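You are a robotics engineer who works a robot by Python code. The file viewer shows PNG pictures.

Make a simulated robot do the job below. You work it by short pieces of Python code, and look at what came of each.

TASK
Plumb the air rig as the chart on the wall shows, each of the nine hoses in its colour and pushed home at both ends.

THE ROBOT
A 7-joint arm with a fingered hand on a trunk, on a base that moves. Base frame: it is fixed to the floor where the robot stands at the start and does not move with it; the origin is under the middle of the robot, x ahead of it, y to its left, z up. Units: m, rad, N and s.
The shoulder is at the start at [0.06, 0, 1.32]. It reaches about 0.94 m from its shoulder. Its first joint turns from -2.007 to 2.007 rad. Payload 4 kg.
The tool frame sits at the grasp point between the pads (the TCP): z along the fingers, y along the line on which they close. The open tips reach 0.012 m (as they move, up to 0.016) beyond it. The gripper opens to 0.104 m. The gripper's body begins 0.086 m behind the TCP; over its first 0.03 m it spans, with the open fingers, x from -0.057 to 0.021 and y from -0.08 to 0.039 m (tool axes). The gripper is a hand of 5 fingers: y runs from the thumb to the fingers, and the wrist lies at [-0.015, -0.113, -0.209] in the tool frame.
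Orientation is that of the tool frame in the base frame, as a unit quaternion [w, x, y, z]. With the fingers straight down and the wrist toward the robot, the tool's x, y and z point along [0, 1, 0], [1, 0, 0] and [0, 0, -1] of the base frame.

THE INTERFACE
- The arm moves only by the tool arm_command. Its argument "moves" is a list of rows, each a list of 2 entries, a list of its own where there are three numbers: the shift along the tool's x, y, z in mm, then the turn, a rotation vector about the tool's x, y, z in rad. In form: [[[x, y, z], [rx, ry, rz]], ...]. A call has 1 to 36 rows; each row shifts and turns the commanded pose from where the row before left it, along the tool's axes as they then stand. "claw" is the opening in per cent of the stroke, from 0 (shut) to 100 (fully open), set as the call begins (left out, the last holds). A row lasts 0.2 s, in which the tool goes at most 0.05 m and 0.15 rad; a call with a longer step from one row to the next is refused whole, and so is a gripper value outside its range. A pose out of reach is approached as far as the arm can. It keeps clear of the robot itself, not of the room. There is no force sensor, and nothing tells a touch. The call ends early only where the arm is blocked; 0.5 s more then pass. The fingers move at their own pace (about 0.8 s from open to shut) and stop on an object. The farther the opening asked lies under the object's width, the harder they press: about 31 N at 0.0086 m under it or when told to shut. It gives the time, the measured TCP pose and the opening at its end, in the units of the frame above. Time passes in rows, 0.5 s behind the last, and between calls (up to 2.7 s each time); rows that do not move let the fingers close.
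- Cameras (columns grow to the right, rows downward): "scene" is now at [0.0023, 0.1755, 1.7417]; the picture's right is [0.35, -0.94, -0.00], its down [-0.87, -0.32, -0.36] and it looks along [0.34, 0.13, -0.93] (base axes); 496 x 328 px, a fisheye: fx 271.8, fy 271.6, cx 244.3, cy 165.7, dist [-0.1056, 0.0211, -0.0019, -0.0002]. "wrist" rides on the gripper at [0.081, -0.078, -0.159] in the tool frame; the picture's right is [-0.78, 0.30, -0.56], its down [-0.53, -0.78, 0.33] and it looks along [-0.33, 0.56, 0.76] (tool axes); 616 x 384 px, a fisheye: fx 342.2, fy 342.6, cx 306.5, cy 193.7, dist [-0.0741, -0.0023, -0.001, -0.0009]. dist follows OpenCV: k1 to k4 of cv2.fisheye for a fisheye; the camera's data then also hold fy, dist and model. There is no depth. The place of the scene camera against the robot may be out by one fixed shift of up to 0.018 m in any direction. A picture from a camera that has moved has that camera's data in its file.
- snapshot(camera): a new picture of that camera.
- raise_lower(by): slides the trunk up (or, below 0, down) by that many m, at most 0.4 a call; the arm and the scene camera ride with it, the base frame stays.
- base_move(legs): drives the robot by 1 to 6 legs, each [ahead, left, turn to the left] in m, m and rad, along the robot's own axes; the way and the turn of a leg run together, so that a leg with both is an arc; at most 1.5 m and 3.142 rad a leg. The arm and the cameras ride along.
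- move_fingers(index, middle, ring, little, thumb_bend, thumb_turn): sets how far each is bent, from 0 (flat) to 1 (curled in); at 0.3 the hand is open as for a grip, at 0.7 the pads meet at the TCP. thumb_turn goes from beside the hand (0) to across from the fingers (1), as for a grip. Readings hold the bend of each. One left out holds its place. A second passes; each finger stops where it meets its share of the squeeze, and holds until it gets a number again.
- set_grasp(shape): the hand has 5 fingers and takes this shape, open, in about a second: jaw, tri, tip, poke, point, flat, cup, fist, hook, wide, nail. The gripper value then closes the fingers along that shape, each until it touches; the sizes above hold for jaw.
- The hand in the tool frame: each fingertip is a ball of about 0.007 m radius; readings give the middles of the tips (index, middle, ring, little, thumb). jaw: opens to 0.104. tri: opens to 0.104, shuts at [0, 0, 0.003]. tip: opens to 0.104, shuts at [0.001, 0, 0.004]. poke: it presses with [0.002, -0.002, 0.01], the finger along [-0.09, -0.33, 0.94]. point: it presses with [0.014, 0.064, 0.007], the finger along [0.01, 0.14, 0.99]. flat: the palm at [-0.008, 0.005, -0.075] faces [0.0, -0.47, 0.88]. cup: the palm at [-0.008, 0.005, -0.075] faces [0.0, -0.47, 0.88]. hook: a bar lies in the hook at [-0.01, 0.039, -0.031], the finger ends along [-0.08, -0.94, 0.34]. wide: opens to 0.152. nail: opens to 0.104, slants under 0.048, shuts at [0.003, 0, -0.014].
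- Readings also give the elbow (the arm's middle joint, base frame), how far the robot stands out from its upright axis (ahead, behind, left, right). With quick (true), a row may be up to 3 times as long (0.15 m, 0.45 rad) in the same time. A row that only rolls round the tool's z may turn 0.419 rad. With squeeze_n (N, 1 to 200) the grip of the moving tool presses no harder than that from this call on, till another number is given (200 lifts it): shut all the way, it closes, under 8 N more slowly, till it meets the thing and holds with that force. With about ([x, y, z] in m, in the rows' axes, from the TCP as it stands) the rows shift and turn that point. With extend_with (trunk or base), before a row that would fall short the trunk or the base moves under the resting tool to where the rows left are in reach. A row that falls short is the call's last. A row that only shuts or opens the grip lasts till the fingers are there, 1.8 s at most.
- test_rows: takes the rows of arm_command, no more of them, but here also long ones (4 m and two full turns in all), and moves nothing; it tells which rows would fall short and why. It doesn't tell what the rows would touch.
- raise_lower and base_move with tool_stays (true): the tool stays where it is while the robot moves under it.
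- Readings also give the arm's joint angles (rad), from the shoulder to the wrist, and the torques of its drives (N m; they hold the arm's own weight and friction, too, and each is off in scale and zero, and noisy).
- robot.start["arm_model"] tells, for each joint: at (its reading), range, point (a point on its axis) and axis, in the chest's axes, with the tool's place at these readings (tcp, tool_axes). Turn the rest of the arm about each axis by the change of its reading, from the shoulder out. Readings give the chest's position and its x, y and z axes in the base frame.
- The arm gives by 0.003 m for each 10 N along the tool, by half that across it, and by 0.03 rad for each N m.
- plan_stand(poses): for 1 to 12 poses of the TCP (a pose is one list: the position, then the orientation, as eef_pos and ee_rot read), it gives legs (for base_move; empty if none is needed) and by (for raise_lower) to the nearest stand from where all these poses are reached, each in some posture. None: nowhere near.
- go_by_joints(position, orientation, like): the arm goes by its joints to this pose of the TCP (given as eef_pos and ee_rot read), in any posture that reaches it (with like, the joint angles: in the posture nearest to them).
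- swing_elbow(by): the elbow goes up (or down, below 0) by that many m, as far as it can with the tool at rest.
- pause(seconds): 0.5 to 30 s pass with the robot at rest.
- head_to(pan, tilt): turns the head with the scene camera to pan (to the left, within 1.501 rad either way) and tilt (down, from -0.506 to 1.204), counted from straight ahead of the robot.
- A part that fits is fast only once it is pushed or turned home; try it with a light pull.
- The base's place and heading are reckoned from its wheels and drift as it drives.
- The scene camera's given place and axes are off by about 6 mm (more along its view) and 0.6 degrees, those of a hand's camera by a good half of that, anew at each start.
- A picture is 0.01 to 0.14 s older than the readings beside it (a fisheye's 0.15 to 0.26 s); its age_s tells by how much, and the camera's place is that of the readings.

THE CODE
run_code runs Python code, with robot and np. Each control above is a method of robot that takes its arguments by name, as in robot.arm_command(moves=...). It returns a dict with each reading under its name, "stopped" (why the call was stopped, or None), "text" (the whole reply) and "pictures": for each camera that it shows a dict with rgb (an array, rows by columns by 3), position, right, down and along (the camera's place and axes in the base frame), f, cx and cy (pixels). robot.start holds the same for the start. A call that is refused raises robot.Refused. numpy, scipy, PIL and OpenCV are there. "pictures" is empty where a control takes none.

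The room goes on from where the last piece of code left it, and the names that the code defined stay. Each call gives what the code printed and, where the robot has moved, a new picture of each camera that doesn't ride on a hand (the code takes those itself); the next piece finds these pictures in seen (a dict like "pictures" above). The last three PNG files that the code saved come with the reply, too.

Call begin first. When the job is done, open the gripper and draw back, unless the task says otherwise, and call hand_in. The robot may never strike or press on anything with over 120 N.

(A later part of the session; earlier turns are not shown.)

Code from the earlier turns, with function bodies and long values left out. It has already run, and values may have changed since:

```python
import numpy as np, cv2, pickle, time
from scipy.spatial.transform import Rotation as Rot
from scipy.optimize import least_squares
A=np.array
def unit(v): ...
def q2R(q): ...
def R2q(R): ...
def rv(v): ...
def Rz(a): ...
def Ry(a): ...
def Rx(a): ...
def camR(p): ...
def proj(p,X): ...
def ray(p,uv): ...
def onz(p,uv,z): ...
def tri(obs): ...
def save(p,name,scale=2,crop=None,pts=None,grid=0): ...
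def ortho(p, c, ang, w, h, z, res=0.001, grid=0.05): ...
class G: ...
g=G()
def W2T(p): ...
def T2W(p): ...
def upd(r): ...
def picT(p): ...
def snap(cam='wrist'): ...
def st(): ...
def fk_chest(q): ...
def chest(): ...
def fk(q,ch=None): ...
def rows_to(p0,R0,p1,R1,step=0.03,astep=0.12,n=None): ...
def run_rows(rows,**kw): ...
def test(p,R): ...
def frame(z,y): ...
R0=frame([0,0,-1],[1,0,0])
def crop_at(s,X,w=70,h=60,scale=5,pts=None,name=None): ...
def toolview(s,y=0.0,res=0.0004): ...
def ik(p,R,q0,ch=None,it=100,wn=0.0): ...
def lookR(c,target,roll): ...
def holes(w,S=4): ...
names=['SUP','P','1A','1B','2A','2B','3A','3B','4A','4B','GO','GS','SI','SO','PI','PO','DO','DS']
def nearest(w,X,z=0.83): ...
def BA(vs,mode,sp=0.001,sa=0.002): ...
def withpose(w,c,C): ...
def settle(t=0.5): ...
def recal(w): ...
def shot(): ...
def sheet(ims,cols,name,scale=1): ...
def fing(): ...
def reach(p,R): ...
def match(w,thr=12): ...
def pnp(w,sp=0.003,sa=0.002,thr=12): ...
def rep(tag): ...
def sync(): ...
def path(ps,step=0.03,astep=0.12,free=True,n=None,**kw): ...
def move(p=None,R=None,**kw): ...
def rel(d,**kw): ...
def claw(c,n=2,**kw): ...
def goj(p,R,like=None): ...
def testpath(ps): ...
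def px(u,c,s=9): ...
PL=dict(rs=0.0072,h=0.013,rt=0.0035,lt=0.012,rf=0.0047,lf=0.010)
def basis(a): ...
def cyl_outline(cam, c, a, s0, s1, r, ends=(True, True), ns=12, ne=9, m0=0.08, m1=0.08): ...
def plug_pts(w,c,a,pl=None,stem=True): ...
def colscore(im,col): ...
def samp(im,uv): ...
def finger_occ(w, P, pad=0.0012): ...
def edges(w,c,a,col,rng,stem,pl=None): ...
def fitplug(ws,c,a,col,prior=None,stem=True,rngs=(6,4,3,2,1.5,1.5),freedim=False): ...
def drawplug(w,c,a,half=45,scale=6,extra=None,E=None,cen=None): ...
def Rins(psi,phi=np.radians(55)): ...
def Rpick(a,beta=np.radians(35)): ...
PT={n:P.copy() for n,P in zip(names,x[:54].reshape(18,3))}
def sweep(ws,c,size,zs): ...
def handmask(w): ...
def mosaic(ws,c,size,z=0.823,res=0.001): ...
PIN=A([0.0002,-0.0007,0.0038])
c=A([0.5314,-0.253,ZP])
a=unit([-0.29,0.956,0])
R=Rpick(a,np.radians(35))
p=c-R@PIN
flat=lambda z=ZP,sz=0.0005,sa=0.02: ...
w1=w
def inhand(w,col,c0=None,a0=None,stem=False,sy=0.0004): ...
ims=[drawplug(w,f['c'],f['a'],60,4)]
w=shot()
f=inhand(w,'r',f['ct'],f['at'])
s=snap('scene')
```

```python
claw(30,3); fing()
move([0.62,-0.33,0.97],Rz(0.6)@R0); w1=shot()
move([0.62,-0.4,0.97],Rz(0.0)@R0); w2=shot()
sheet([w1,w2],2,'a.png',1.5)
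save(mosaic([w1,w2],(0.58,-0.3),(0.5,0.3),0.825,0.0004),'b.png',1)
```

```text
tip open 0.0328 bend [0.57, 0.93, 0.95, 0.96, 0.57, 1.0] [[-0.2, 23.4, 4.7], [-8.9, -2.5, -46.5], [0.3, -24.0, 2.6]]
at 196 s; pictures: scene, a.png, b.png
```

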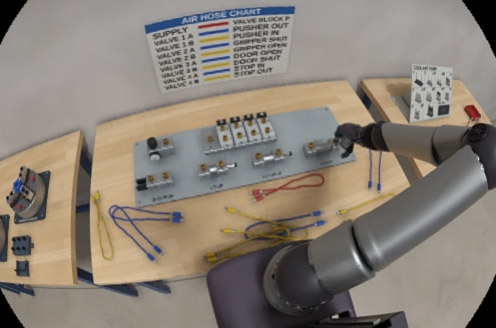

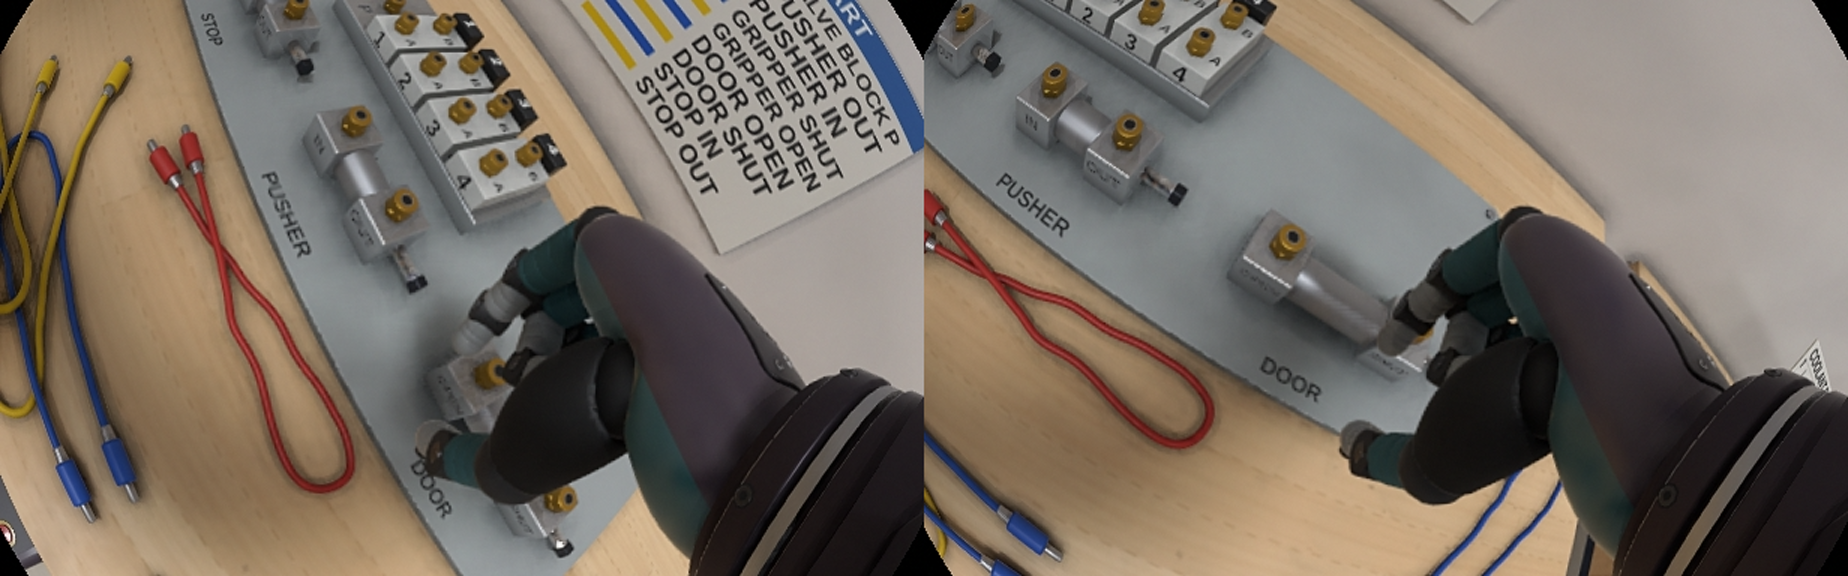

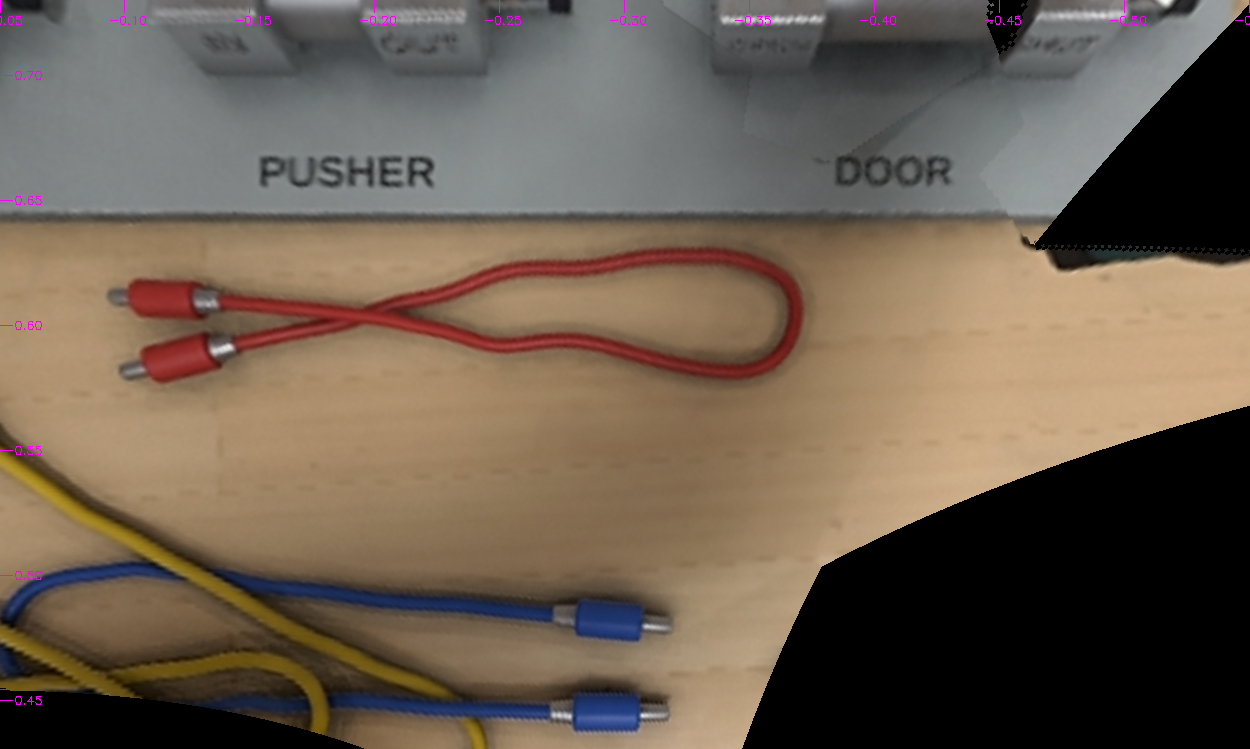

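```python
lib11=r'''
def finger_occ(w,P,pad=0.0012):
    occ=np.zeros(len(P),bool); cam=w['position']
    for tip,back,rad,dl in ((w['tips'][0],A([0.003,0.012,-0.035]),0.007,-0.001),(w['tips'][4],A([0.0,-0.015,-0.03]),0.0083,0.012)):
        for f in np.linspace(0,1,8):
            C=w['tp']+w['tR']@(tip+back*f); d=P-cam; L=np.linalg.norm(d,axis=1); d=d/L[:,None]; t=d@(C-cam)
            occ|=(np.linalg.norm(cam+d*t[:,None]-C,axis=1)<rad+pad+0.002*f)&(t<L+dl)
    return occ
ZT=0.8203; ZP=ZT+0.007; PL.update(rs=0.007,h=0.012)
PIN=A([0.0002,-0.0007,0.0038])
def flat(z=None,sz=0.0002,sa=0.01):
    z=ZP if z is None else z
    return lambda c,a:A([(c[2]-z)/sz,a[2]/sa])
def Rins(psi,phi=np.radians(55)):
    h=A([np.cos(psi),np.sin(psi),0]); a=A([0,0,-1.]); return frame(a*np.cos(phi)+h*np.sin(phi),np.cross(h,a))
def Rpick(a,beta=np.radians(35),roll=0):
    a=unit(a); y=unit(np.cross([0,0,-1.],a)); d=np.cross(a,y); return rv(a*roll)@frame(a*np.sin(beta)+d*np.cos(beta),y)
def inhand(w,col,c0=None,a0=None,stem=True,sy=0.0004,say=0.05,ym=None,quiet=False,rngs=(6,4,3,2,1.5,1.5)):
    tp,tR=w['tp'],w['tR']; ym=(w['tips'][0][1]+w['tips'][4][1])/2+0.0004 if ym is None else ym
    c0=PIN if c0 is None else c0; a0=A([0.82,0,0.574]) if a0 is None else a0
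    pr=lambda c,a:A([((tR.T@(c-tp))[1]-ym)/sy,(tR.T@a)[1]/say])
    f=fitplug([w],tp+tR@c0,tR@a0,col,pr,stem=stem,rngs=rngs); f['ct']=tR.T@(f['c']-tp); f['at']=tR.T@f['a']
    f['tipt']=f['ct']+f['at']*(PL['h']+PL['lt'])
    mid=(w['tips'][0]+w['tips'][4])/2; nn=unit(np.cross(f['at'],[0,1,0])); f['noff']=(f['ct']-mid)@nn
    if not quiet: print('in hand c',(f['ct']*1000).round(1),'ay %.3f'%f['at'][1],'phi %.1f'%np.degrees(np.arctan2(f['at'][0],f['at'][2])),'n %.1f'%(f['noff']*1000),'tip',(f['tipt']*1000).round(1),'fit',f['n'],f['nall'],round(f['rms'],2),'px',proj(w,f['c']).round(1),proj(w,f['c']+0.024*f['a']).round(1),'open',g.last['opening'])
    return f
'''
open('lib.py','a').write(lib11); exec(lib11)
c=A([0.5648,-0.028,ZP]); a=unit([0.575,0.815,0])
R=Rpick(a,np.radians(35)); p=c-R@PIN
print(testpath([(p+[0,0,0.08],R),(p,R)]))
path([(p+[0,0,0.1],R),(p+[0,0,0.012],R)]); 
w=shot(); f=fitplug([w],c,a,'y',flat()); print(f['c'],f['a'],f['n'],f['nall'],f['rms']); ims=[drawplug(w,f['c'],f['a'],60,4,E=f['E'][0])]
c=f['c']; a=unit(f['a']*[1,1,0]); R=Rpick(a,np.radians(35)); p=c-R@PIN
for dz in [0.004,0.002,0.001,0.0,-0.001]:
    move(p+[0,0,dz],R,free=dz>0.003); settle(); print(dz,(g.p-p)*1000,g.last['joint torques'],(A(g.last['fingertips'])[[0,4]]*1000).round(1).tolist())
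w=shot(); f=fitplug([w],c,a,'y',flat()); print(f['c'],f['a'],f['n'],f['nall'],f['rms'],w['tR'].T@(f['c']-w['tp'])); ims.append(drawplug(w,f['c'],f['a'],60,4,E=f['E'][0]))
sheet(ims,2,'a.png')
```

```text
(False, "would fall short: row 1, 2 (row 1: the arm would meet the robot's body; short by 0.029 m and 0.07 rad; the last pose is in reach with the trunk moved by 0.05 m; with extend_with the robot looks for a place from which the rows are in reach)")
move err [  7.5795 -26.849   90.2019] [ 0.0137 -0.0417 -0.0424]
[ 0.564  -0.0283  0.8273] [ 0.5729  0.8196 -0.0069] 48 49 0.18899505133075878
move err [  8.3037 -26.6772  97.9643] [ 0.0113 -0.0418 -0.0388]
0.004 [  8.3037 -26.6772 101.9643] [0.3, -12.04, 4.11, 3.65, -0.88, -0.08, -0.01] [[-0.2, 23.4, 4.7], [0.3, -24.0, 2.6]]
0.002 [  8.3037 -26.6772 101.9643] [0.09, -11.98, 4.1, 3.64, -0.89, -0.08, -0.01] [[-0.2, 23.4, 4.7], [0.3, -24.0, 2.6]]
0.001 [  7.4142 -26.5841 102.1643] [0.19, -11.97, 4.17, 3.76, -0.87, -0.07, -0.02] [[-0.2, 23.4, 4.7], [0.3, -24.0, 2.6]]
0.0 [  8.6193 -25.811   98.5643] [0.28, -11.88, 4.14, 3.78, -0.84, -0.09, -0.02] [[-0.2, 23.4, 4.7], [0.3, -24.0, 2.6]]
-0.001 [  9.0103 -25.9418  98.0643] [0.29, -12.23, 4.11, 3.74, -0.88, -0.09, -0.02] [[-0.2, 23.4, 4.7], [0.3, -24.0, 2.6]]
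[ 0.5659 -0.0281  0.8273] [ 0.5741  0.8187 -0.0076] 49 49 0.1813278888908203 [-0.037  -0.0221  0.0961]
at 204 s; pictures: scene, a.png
```

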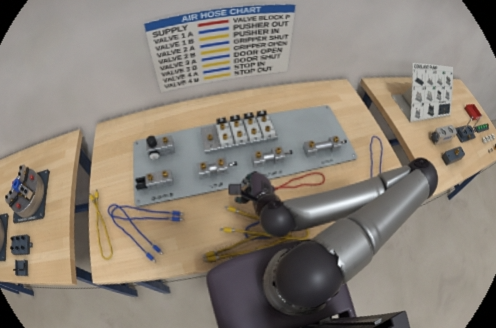

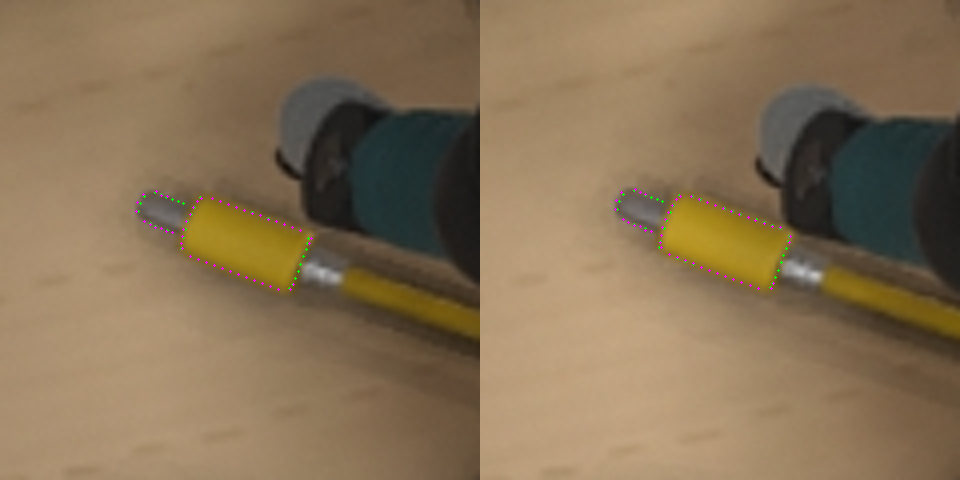

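```python
lib12=r'''
class Short(Exception): pass
def path(ps,step=0.03,astep=0.12,free=True,n=None,check=True,**kw):
    rows=[]; p0,R0_=g.cp,g.cR
    if check:
        ok,t=testpath(ps)
        if not ok: raise Short(t)
    for p,R in ps:
        p=p0 if p is None else A(p,float); R=R0_ if R is None else R
        rows+=rows_to(p0,R0_,p,R,step,astep,n); p0,R0_=p,R
    r=run_rows(rows,**kw); g.cp,g.cR=p0,R0_
    e=g.p-g.cp; w_=Rot.from_matrix(g.cR.T@g.R).as_rotvec()
    if r.get('stopped') or np.linalg.norm(e)>0.015:
        sync(); raise Short('stopped or off: %s %s\n%s'%(r.get('stopped'),e,r['text'][:400]))
    elif free:
        if np.linalg.norm(e)>0.004 or np.linalg.norm(w_)>0.02: print('move err',e*1000,w_)
        g.cp=g.cp+e*(0.4 if np.linalg.norm(e)<0.004 else 0.9); g.cR=g.cR@rv(0.7*w_)
    return r
def register(ws,thr=15):
    obs=[match(w,thr) for w in ws]; c0=A([0.78,-0.1,0.88])
    def res(x):
        out=[]
        for k,(w,o) in enumerate(zip(ws,obs)):
            if not o: continue
            Q=Rz(x[3]); d=x[4+3*k:7+3*k]; q=withpose(w,Q@(w['position']-c0)+c0+x[:3]+d,Q@camR(w))
            out+= [((proj(q,A([PT[names[i]] for i,u in o]))-A([u for i,u in o]))/0.3).ravel(),d/0.0007]
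        out.append(x[:4]/0.05); out.append(x[4:]/0.1); return np.concatenate(out)
    s=least_squares(res,np.zeros(4+3*len(ws)),loss='soft_l1',x_scale=0.001); x=s.x; Q=Rz(x[3])
    print('register',[len(o) for o in obs],(x[:4]*1000).round(1),'cost %.1f'%s.cost)
    g.ang-=x[3]; g.off=Q@(g.off-c0)+c0+x[:3]; g.cp=Q@(g.cp-c0)+c0+x[:3]; g.cR=Q@g.cR; upd(g.last)
def drive(X,Y,**kw):
    r=g.last; b=W2T([r['robot x, y, heading'][0],r['robot x, y, heading'][1],0]); h=r['robot x, y, heading'][2]-g.ang
    d=Rz(-h)@A([X-b[0],Y-b[1],0]); upd(robot.base_move(legs=[[float(d[0]),float(d[1]),float(-h)]],**kw)); sync(); print('chest',chest()[0])
def trunk(z,**kw):
    upd(robot.raise_lower(by=float(z-chest()[0][2]),**kw)); sync()
'''
open('lib.py','a').write(lib12); exec(lib12)
sync(); move([0.75,-0.15,1.05],Rz(0.5)@R0)
drive(0.1,-0.1); trunk(1.27)
move([0.78,-0.15,1.03],Rz(0.5)@R0); w1=shot(); move([0.78,-0.25,1.03],Rz(0.8)@R0); w2=shot()
register([w1,w2]); st()
```

```text
chest [ 0.0969 -0.0966  1.199 ]
register [11, 13] [ 1.8  0.3  0.1 -0.7] cost 2.5
t 214.5 p [ 0.7834 -0.2492  1.0309] x [-0.717  0.697 -0.   ] y [ 0.697  0.717 -0.004] z [-0.002 -0.003 -1.   ] open 0.0328 
 q [ 0.627  1.141  0.431  1.037  0.305  0.817 -1.461] tq [0.07, -23.18, 3.15, -6.34, 0.57, -0.12, 0.04] elbow [ 0.4142 -0.2806  1.4145]
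at 215 s; pictures: scene
```

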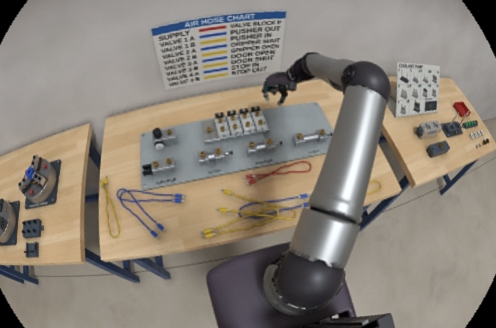

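```python
c=A([0.5648,-0.028,ZP]); a=unit([0.575,0.815,0])
R=Rpick(a,np.radians(35)); p=c-R@PIN
path([(p+[0,0,0.1],R),(p+[0,0,0.012],R)]); 
w=shot(); f=fitplug([w],c,a,'y',flat()); print(f['c'],f['a'],f['n'],f['nall'],f['rms']); ims=[drawplug(w,f['c'],f['a'],60,4,E=f['E'][0])]
c=f['c']; a=unit(f['a']*[1,1,0]); R=Rpick(a,np.radians(35)); p=c-R@PIN
for dz in [0.004,0.003,0.002,0.001,0.0,-0.001]:
    move(p+[0,0,dz],R,free=dz>0.0025); settle(); print(dz,(g.p-p)*1000,g.last['joint torques'],(A(g.last['fingertips'])[[0,4]]*1000).round(1).tolist())
w=shot(); f=fitplug([w],c,a,'y',flat()); print(f['c'],f['a'],f['n'],f['nall'],f['rms'],w['tR'].T@(f['c']-w['tp'])); ims.append(drawplug(w,f['c'],f['a'],60,4,E=f['E'][0]))
sheet(ims,2,'a.png')
```

```text
[ 0.5651 -0.0268  0.8275] [ 0.5729  0.8196 -0.0076] 47 50 0.27185047526841294
0.004 [-1.6071 -1.2602  4.1594] [0.34, -12.32, 5.26, 4.85, -0.79, -0.18, -0.03] [[-0.2, 23.4, 4.7], [0.3, -24.0, 2.6]]
0.003 [ 0.5324 -1.4408  3.0594] [0.27, -12.75, 5.3, 4.88, -0.83, -0.16, -0.03] [[-0.2, 23.4, 4.7], [0.3, -24.0, 2.6]]
0.002 [ 0.0129 -0.3967  2.4594] [0.03, -11.87, 4.62, 4.19, -0.56, -0.06, -0.09] [[-0.2, 23.4, 4.7], [0.8, -22.9, 3.1]]
0.001 [-0.193   0.2096  2.3594] [-0.16, -11.82, 3.91, 3.97, -0.39, 0.02, -0.15] [[-0.2, 23.4, 4.7], [0.5, -23.7, 3.1]]
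0.0 [-0.4927 -0.0736  2.3594] [-0.55, -11.3, 2.53, 3.13, 0.16, 0.3, -0.31] [[-0.2, 23.4, 4.7], [1.3, -22.9, 2.8]]
-0.001 [0.3056 0.247  2.3594] [-0.73, -10.47, 1.99, 3.04, 0.18, 0.13, -0.29] [[0.6, 21.9, 3.4], [0.0, -23.2, 3.2]]
[ 0.5643 -0.0269  0.8275] [ 0.5678  0.8231 -0.0054] 42 46 0.31648392665220904 [-0.0018 -0.0016  0.0051]
at 226 s; pictures: scene, a.png
```

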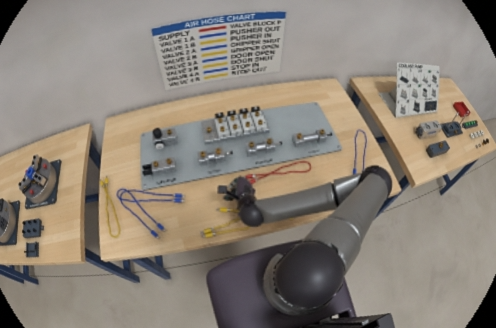

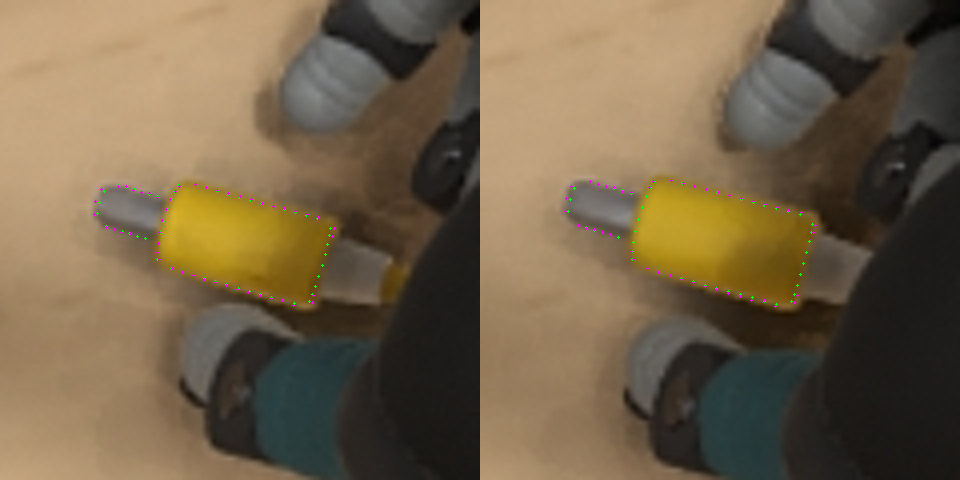

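```python
move(p+[0,0,0.0015],R,free=False)
claw(0,4,squeeze_n=12); fing(); w=shot(); f=inhand(w,'y'); ims=[drawplug(w,f['c'],f['a'],50,4,E=f['E'][0])]
rel([0,0,0.015],step=0.008); fing(); w=shot(); f=inhand(w,'y',f['ct'],f['at']); ims.append(drawplug(w,f['c'],f['a'],50,4,E=f['E'][0]))
for k in range(3):
    settle(4); fing(); w=shot(); f=inhand(w,'y',f['ct'],f['at']); ims.append(drawplug(w,f['c'],f['a'],50,4,E=f['E'][0]))
sheet(ims,3,'a.png')
```

```text
tip open 0.0131 bend [0.66, 0.98, 1.0, 1.0, 0.65, 1.0] [[1.3, 11.5, 4.2], [-9.0, -3.7, -55.3], [1.8, -13.8, 2.4]]
in hand c [-2.1 -1.2  3.1] ay 0.036 phi 45.4 n 2.4 tip [15.  -0.3 19.9] fit 31 31 0.14 px [303.9 260.1] [267.8 251. ] open 0.0131
tip open 0.0131 bend [0.66, 1.0, 1.0, 1.0, 0.65, 1.0] [[1.3, 11.5, 4.2], [-9.4, -3.1, -57.4], [0.4, -14.3, 2.8]]
in hand c [-2.  -1.4  2.8] ay 0.028 phi 50.0 n 1.5 tip [16.4 -0.7 18.2] fit 29 30 0.2 px [303.9 260.2] [266.9 249.9] open 0.0132
tip open 0.0132 bend [0.66, 1.0, 1.0, 1.0, 0.65, 1.0] [[1.3, 11.5, 4.2], [-9.4, -3.1, -57.4], [1.2, -14.2, 2.9]]
in hand c [-1.8 -1.5  2.5] ay 0.031 phi 49.9 n 1.2 tip [16.6 -0.7 18. ] fit 29 31 0.23 px [303.8 260.2] [266.9 249.8] open 0.0132
tip open 0.0133 bend [0.66, 1.0, 1.0, 1.0, 0.64, 1.0] [[1.3, 11.5, 4.2], [-9.4, -3.1, -57.4], [1.5, -12.9, 2.2]]
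in hand c [-2.2 -1.   3.2] ay 0.035 phi 50.4 n 2.5 tip [16.3 -0.2 18.5] fit 30 31 0.17 px [304.  260.1] [267.2 249.5] open 0.0132
tip open 0.0132 bend [0.66, 1.0, 1.0, 1.0, 0.64, 1.0] [[1.3, 11.5, 4.2], [-9.4, -3.1, -57.4], [1.0, -13.7, 1.2]]
in hand c [-2.4 -1.1  2.9] ay 0.047 phi 48.0 n 2.5 tip [15.4  0.  19. ] fit 30 30 0.14 px [304.4 260.2] [268.  249.9] open 0.0132
at 245 s; pictures: scene, a.png
```

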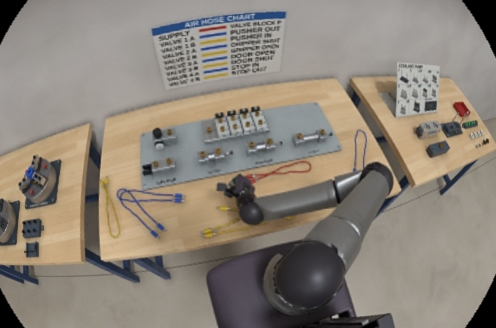

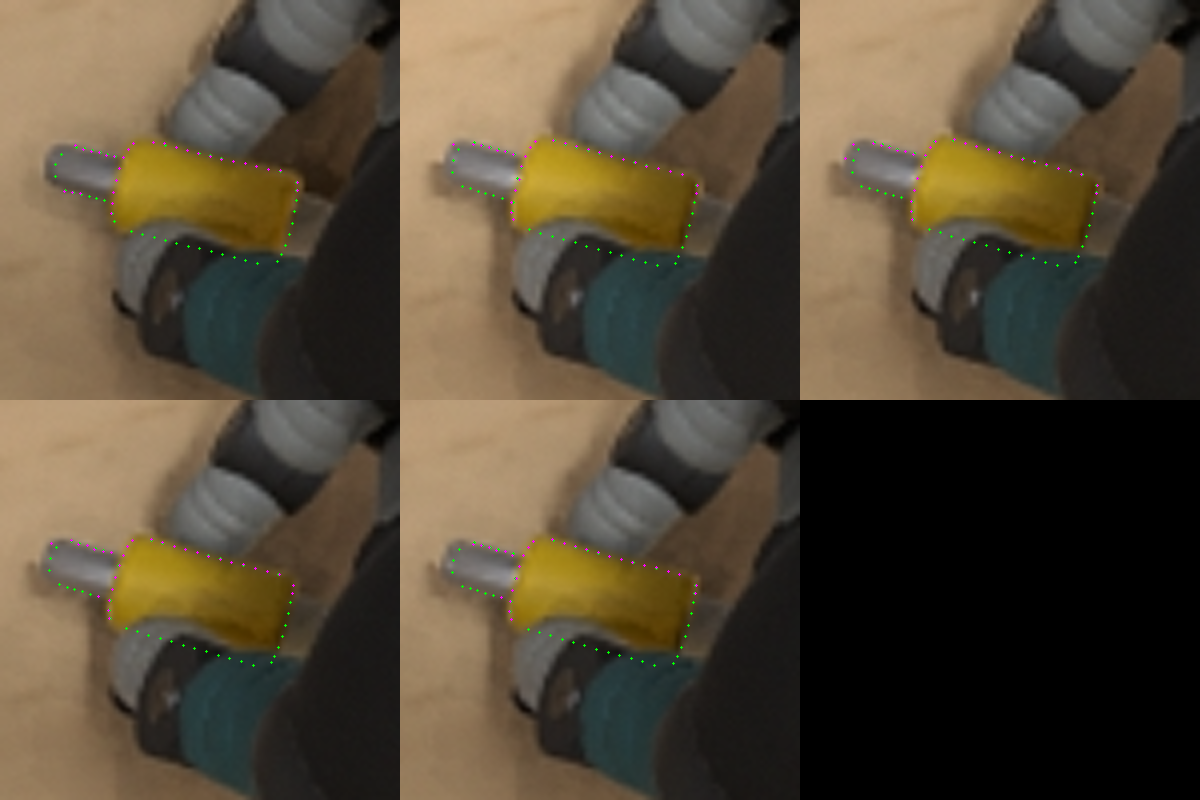

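```python
def slerp(Ra,Rb,t): return Ra@rv(Rot.from_matrix(Ra.T@Rb).as_rotvec()*t)
Ra=g.cR.copy(); pa=g.cp.copy(); Rb=Rins(0.3); pb=A([0.6,-0.08,0.95]); ims=[]; ss=[]
rel([0,-0.02,0.05]); pa=g.cp.copy()
for t in [0,0.33,0.66,1]:
    move(pa+(pb-pa)*t,slerp(Ra,Rb,t),astep=0.1); w=shot(); f=inhand(w,'y',f['ct'],f['at']); fing(); ims.append(drawplug(w,f['c'],f['a'],50,4,E=f['E'][0]))
    ss.append(save(snap('scene'),None,4,(170,120,370,260)))
    if g.last['opening']<0.011: break
sheet(ims,4,'a.png'); sheet(ss,2,'b.png'); save(w,'c.png',2)
```

```text
in hand c [-2.4 -1.   3. ] ay 0.054 phi 48.7 n 2.6 tip [15.6  0.2 18.8] fit 29 29 0.13 px [304.5 260.2] [268.1 249.5] open 0.0132
tip open 0.0132 bend [0.66, 1.0, 1.0, 1.0, 0.64, 1.0] [[1.3, 11.5, 4.2], [-9.4, -3.1, -57.4], [1.0, -13.7, 1.2]]
in hand c [-2.4  0.5  3. ] ay 0.000 phi 48.7 n 2.2 tip [15.6  0.6 18.8] fit 0 0 9 px [305.3 257.9] [268.3 249.1] open 0.0
tip open 0.0 bend [0.7, 1.0, 1.0, 1.0, 0.7, 1.0] [[2.6, 5.1, 4.4], [-8.8, -4.9, -56.4], [0.1, -4.8, 2.4]]
at 252 s; pictures: scene, a.png, b.png, c.png
```

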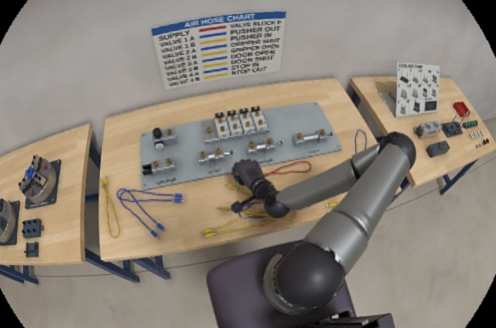

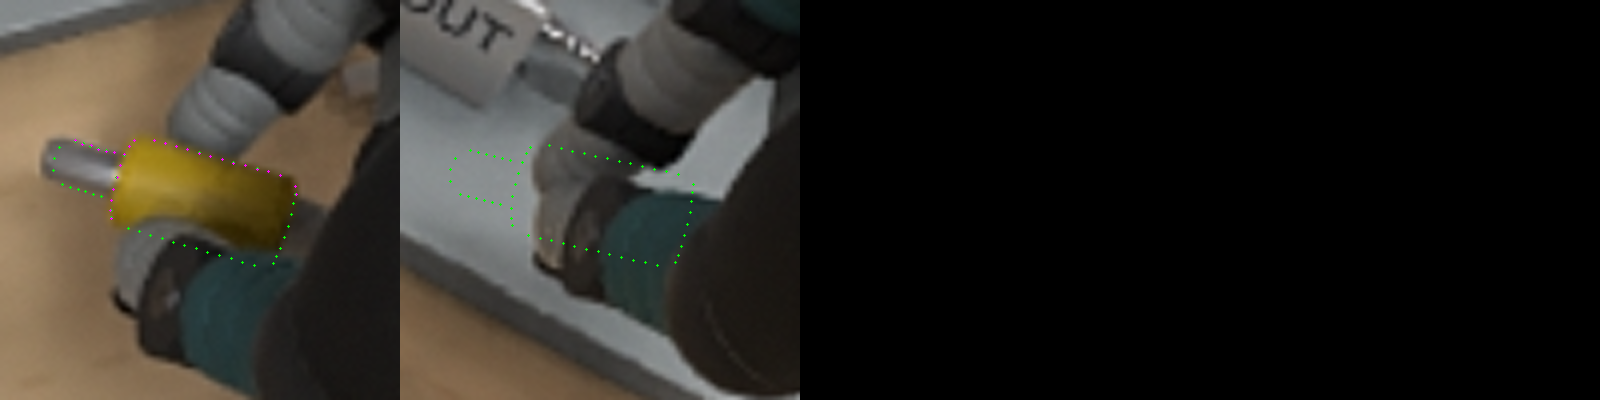

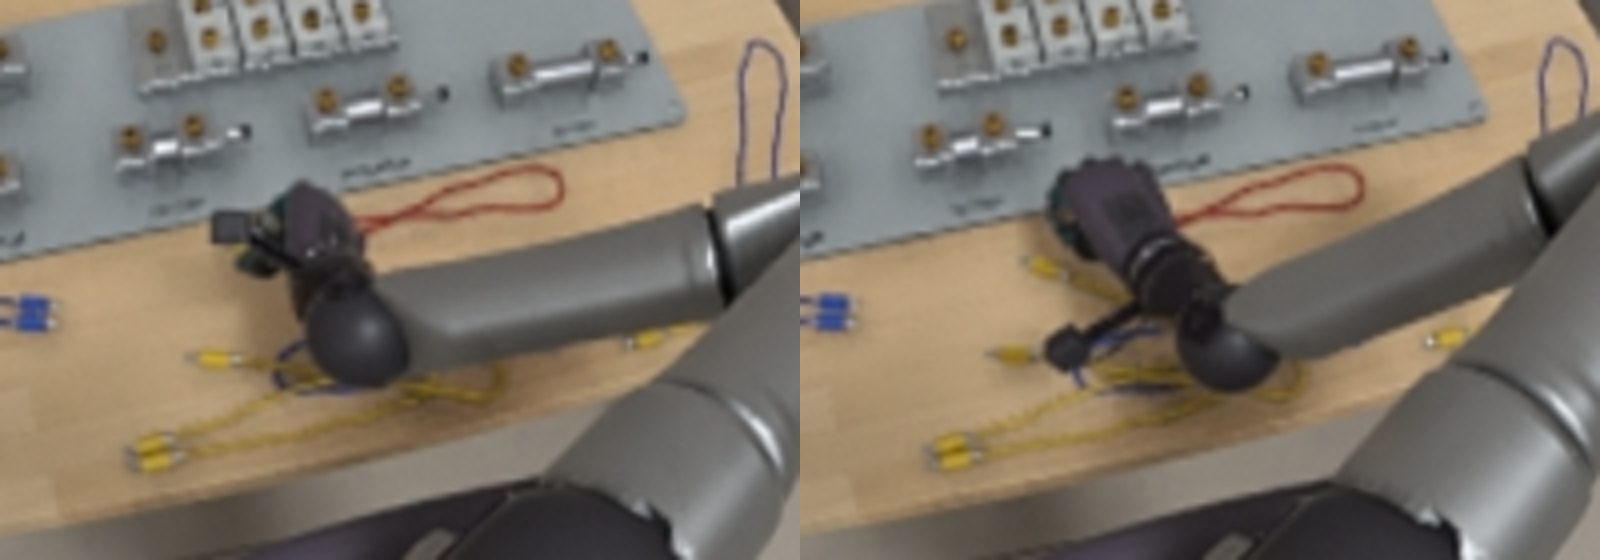

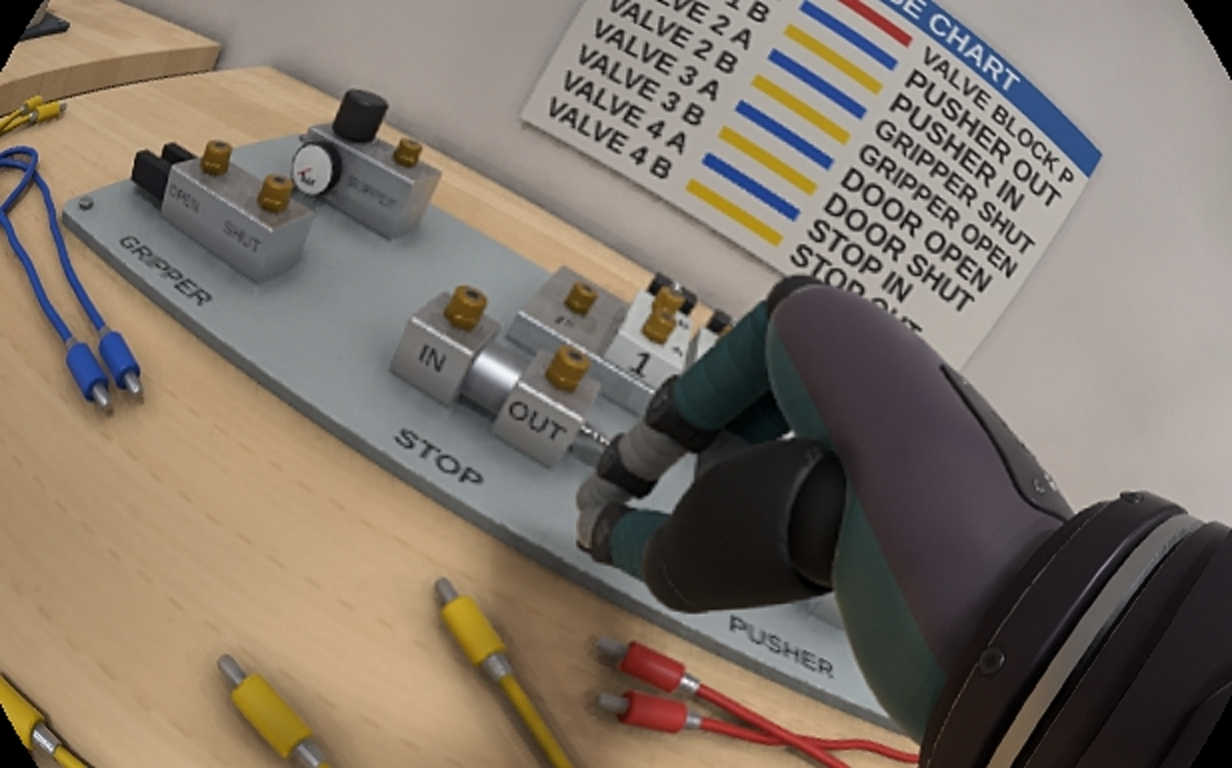

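```python
lib13=r'''
def approach(c,a,col,beta=np.radians(35),op=28,dz=0.002,hi=0.08,roll=0,along=0.0,zfit=True,pin=None):
    pin=PIN if pin is None else pin
    c=A(c,float); a=unit(a); R=Rpick(a,beta,roll); p=c+a*along-R@pin
    path([(p+[0,0,hi],R)],claw=op); move(p+[0,0,0.014],R); ims=[]
    for k in range(2):
        w=shot(); f=fitplug([w],c,a,col,flat(c[2])); ims.append(drawplug(w,f['c'],f['a'],50,4,E=f['E'][0]))
        print('plug',f['c'],f['a'].round(3),f['n'],f['nall'],round(f['rms'],2))
        if f['n']<20: sheet(ims+[w],2,'a.png'); raise Short('bad fit')
        c2=f['c']; a=unit(f['a']*[1,1,0]); R=Rpick(a,beta,roll); 
        if k==0: c=c2; p=c+a*along-R@pin; move(p+[0,0,0.006],R)
        else: c=(c+c2)/2; p=c+a*along-R@pin; move(p+[0,0,dz],R,free=False)
    return c,a,ims
'''
open('lib.py','a').write(lib13); exec(lib13)
X=onz(w,[235,313],ZP); T_=onz(w,[221,291],ZP); print(X,T_)
claw(28)
c,a,ims=approach(X,T_-X,'y',dz=0.0015)
claw(0,4,squeeze_n=12); fing(); w=shot()
f=fitplug([w],c,a,'y',flat()); print('flat fit',w['tR'].T@(f['c']-w['tp']),w['tR'].T@f['a'])
f=inhand(w,'y'); ims.append(drawplug(w,f['c'],f['a'],50,4))
rel([0,0,0.04],step=0.01); Ra=g.cR.copy(); pa=g.cp.copy(); ss=[]
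for k in range(0,10):
    move(pa+A([0,0,0.003*k])-a*0.002*k,Ra@Ry(-np.radians(5*k)),astep=0.05); w=shot(); f=inhand(w,'y',f['ct'],f['at']); print(5*k,g.R@A([0.82,0,0.574]),(A(g.last['fingertips'])[[0,4]]*1000).round(1).tolist()); ims.append(drawplug(w,f['c'],f['a'],50,4))
    if g.last['opening']<0.0115: break
sheet(ims,4,'a.png'); save(snap('scene'),'b.png',6,(170,120,370,260))
```

```text
[ 0.584  -0.0443  0.8273] [ 0.5969 -0.0267  0.8273]
plug [ 0.581  -0.0441  0.8274] [ 0.58   0.815 -0.004] 31 34 0.31
plug [ 0.5816 -0.0442  0.8276] [ 0.585  0.811 -0.004] 39 45 0.36
tip open 0.0118 bend [0.67, 0.99, 1.0, 1.0, 0.64, 1.0] [[0.9, 9.6, 3.9], [-7.9, -2.3, -55.8], [-0.3, -15.0, 3.0]]
flat fit [-0.0015 -0.0021  0.0063] [ 0.8173 -0.047   0.5743]
in hand c [-1.2 -2.6  5. ] ay 0.026 phi 46.1 n 2.2 tip [16.  -2.  21.7] fit 34 35 0.19 px [300.2 262.1] [264.2 253.1] open 0.0119
in hand c [-1.3 -2.5  5.4] ay 0.010 phi 50.6 n 2.5 tip [17.2 -2.2 20.6] fit 30 31 0.16 px [300.1 262.1] [263.2 252.2] open 0.0119
0 [0.5824 0.814  0.0027] [[0.9, 9.6, 3.9], [-0.3, -15.0, 3.0]]
in hand c [-0.7 -2.7  5.2] ay 0.060 phi 52.3 n 2.4 tip [18.2 -1.3 19.8] fit 29 30 0.2 px [299.4 262. ] [263.  249.9] open 0.0121
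5 [ 0.5824  0.8101 -0.0799] [[0.9, 9.6, 3.9], [1.7, -15.2, 3.5]]
in hand c [-1.1 -2.7  5.9] ay 0.062 phi 52.4 n 3.2 tip [17.9 -1.2 20.5] fit 24 24 0.24 px [299.2 262.3] [263.  250.2] open 0.01
10 [ 0.5758  0.8007 -0.1709] [[0.9, 9.6, 3.9], [1.7, -15.2, 3.5]]
at 271 s; pictures: scene, a.png, b.png
```

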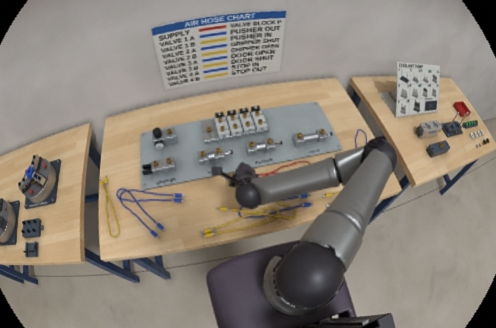

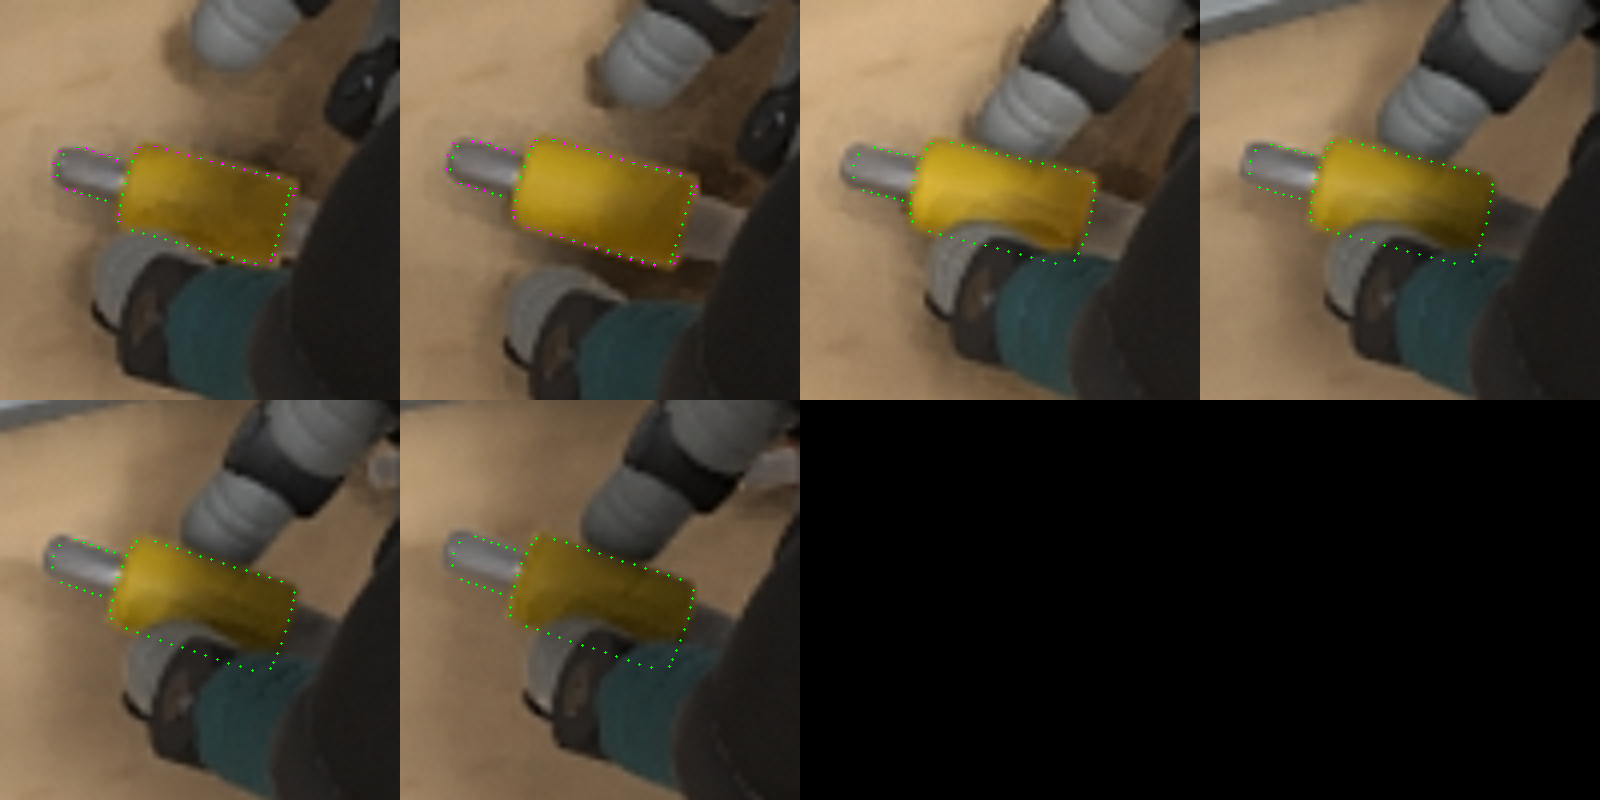

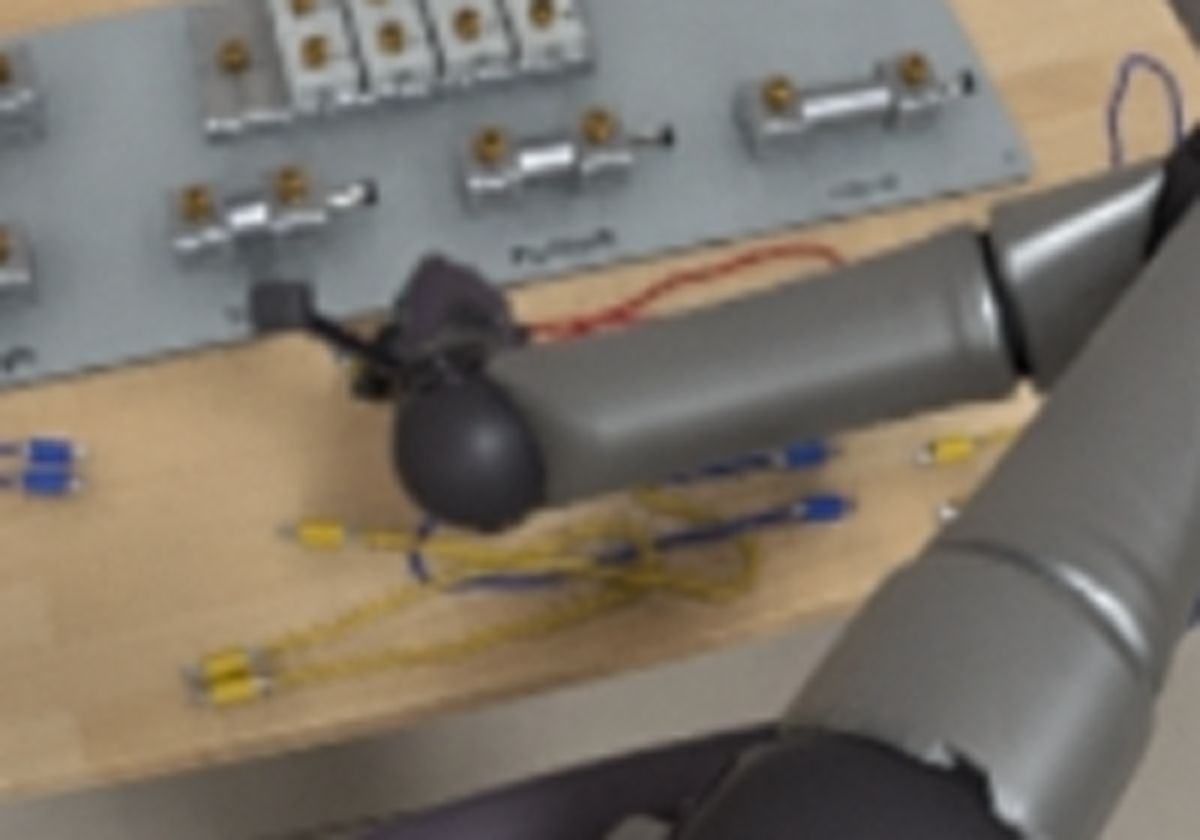

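```python
ims=[]
for k in range(3,19):
    move(pa+A([0,0,0.003*k])-a*0.002*k,Ra@Ry(-np.radians(5*k)),astep=0.05); w=shot(); f=inhand(w,'y',f['ct'],f['at']); print(5*k,(A(g.last['fingertips'])[[0,4]]*1000).round(1).tolist()); ims.append(drawplug(w,f['c'],f['a'],50,3))
    if f['n']<8: break
sheet(ims,6,'a.png'); save(snap('scene'),'b.png',6,(170,120,370,260)); save(w,'c.png',2)
```

```text
in hand c [-1.3 -2.6  6. ] ay 0.069 phi 54.7 n 3.4 tip [18.3 -1.  19.9] fit 23 23 0.19 px [299.4 262.5] [263.1 249.4] open 0.0101
15 [[0.9, 9.6, 3.9], [1.7, -15.2, 3.5]]
in hand c [-1.9 -1.4  7.3] ay 0.060 phi 53.3 n 5.2 tip [17.3  0.1 21.6] fit 19 19 0.27 px [299.7 261.5] [263.6 249.2] open 0.0118
20 [[1.3, 11.4, 3.4], [-0.1, -14.2, 2.0]]
in hand c [-1.5 -2.   6.7] ay 0.106 phi 54.8 n 4.2 tip [18.   0.6 20.4] fit 17 18 0.26 px [299.4 261.9] [263.9 247.7] open 0.0123
25 [[0.8, 9.6, 4.3], [1.3, -13.7, 2.4]]
in hand c [-0.8 -1.7  8.2] ay -0.025 phi 85.8 n 4.4 tip [23.1 -2.3 10. ] fit 21 21 0.16 px [297.3 261.5] [263. 244.] open 0.0114
30 [[0.8, 9.6, 4.3], [1.9, -13.1, 3.6]]
in hand c [-0.6 -2.5  7. ] ay -0.034 phi 85.2 n 3.6 tip [23.3 -3.4  9. ] fit 28 28 0.21 px [297.7 262.1] [262.9 245. ] open 0.0112
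35 [[0.8, 9.6, 4.3], [1.9, -14.0, 2.7]]
in hand c [ 0.2 -3.5  7.2] ay -0.000 phi 83.8 n 4.2 tip [24.1 -3.5  9.8] fit 35 37 0.29 px [295.9 262.9] [261.1 244.7] open 0.0094
40 [[1.4, 9.1, 3.5], [1.0, -14.9, 2.7]]
in hand c [ 0.3 -1.3  7.1] ay 0.000 phi 84.0 n 3.5 tip [24.1 -1.3  9.6] fit 1 1 0.02 px [297.1 259.7] [262.5 241.5] open 0.0
45 [[2.5, 2.8, 4.1], [-0.7, -6.2, 3.2]]
at 293 s; pictures: scene, a.png, b.png, c.png
```

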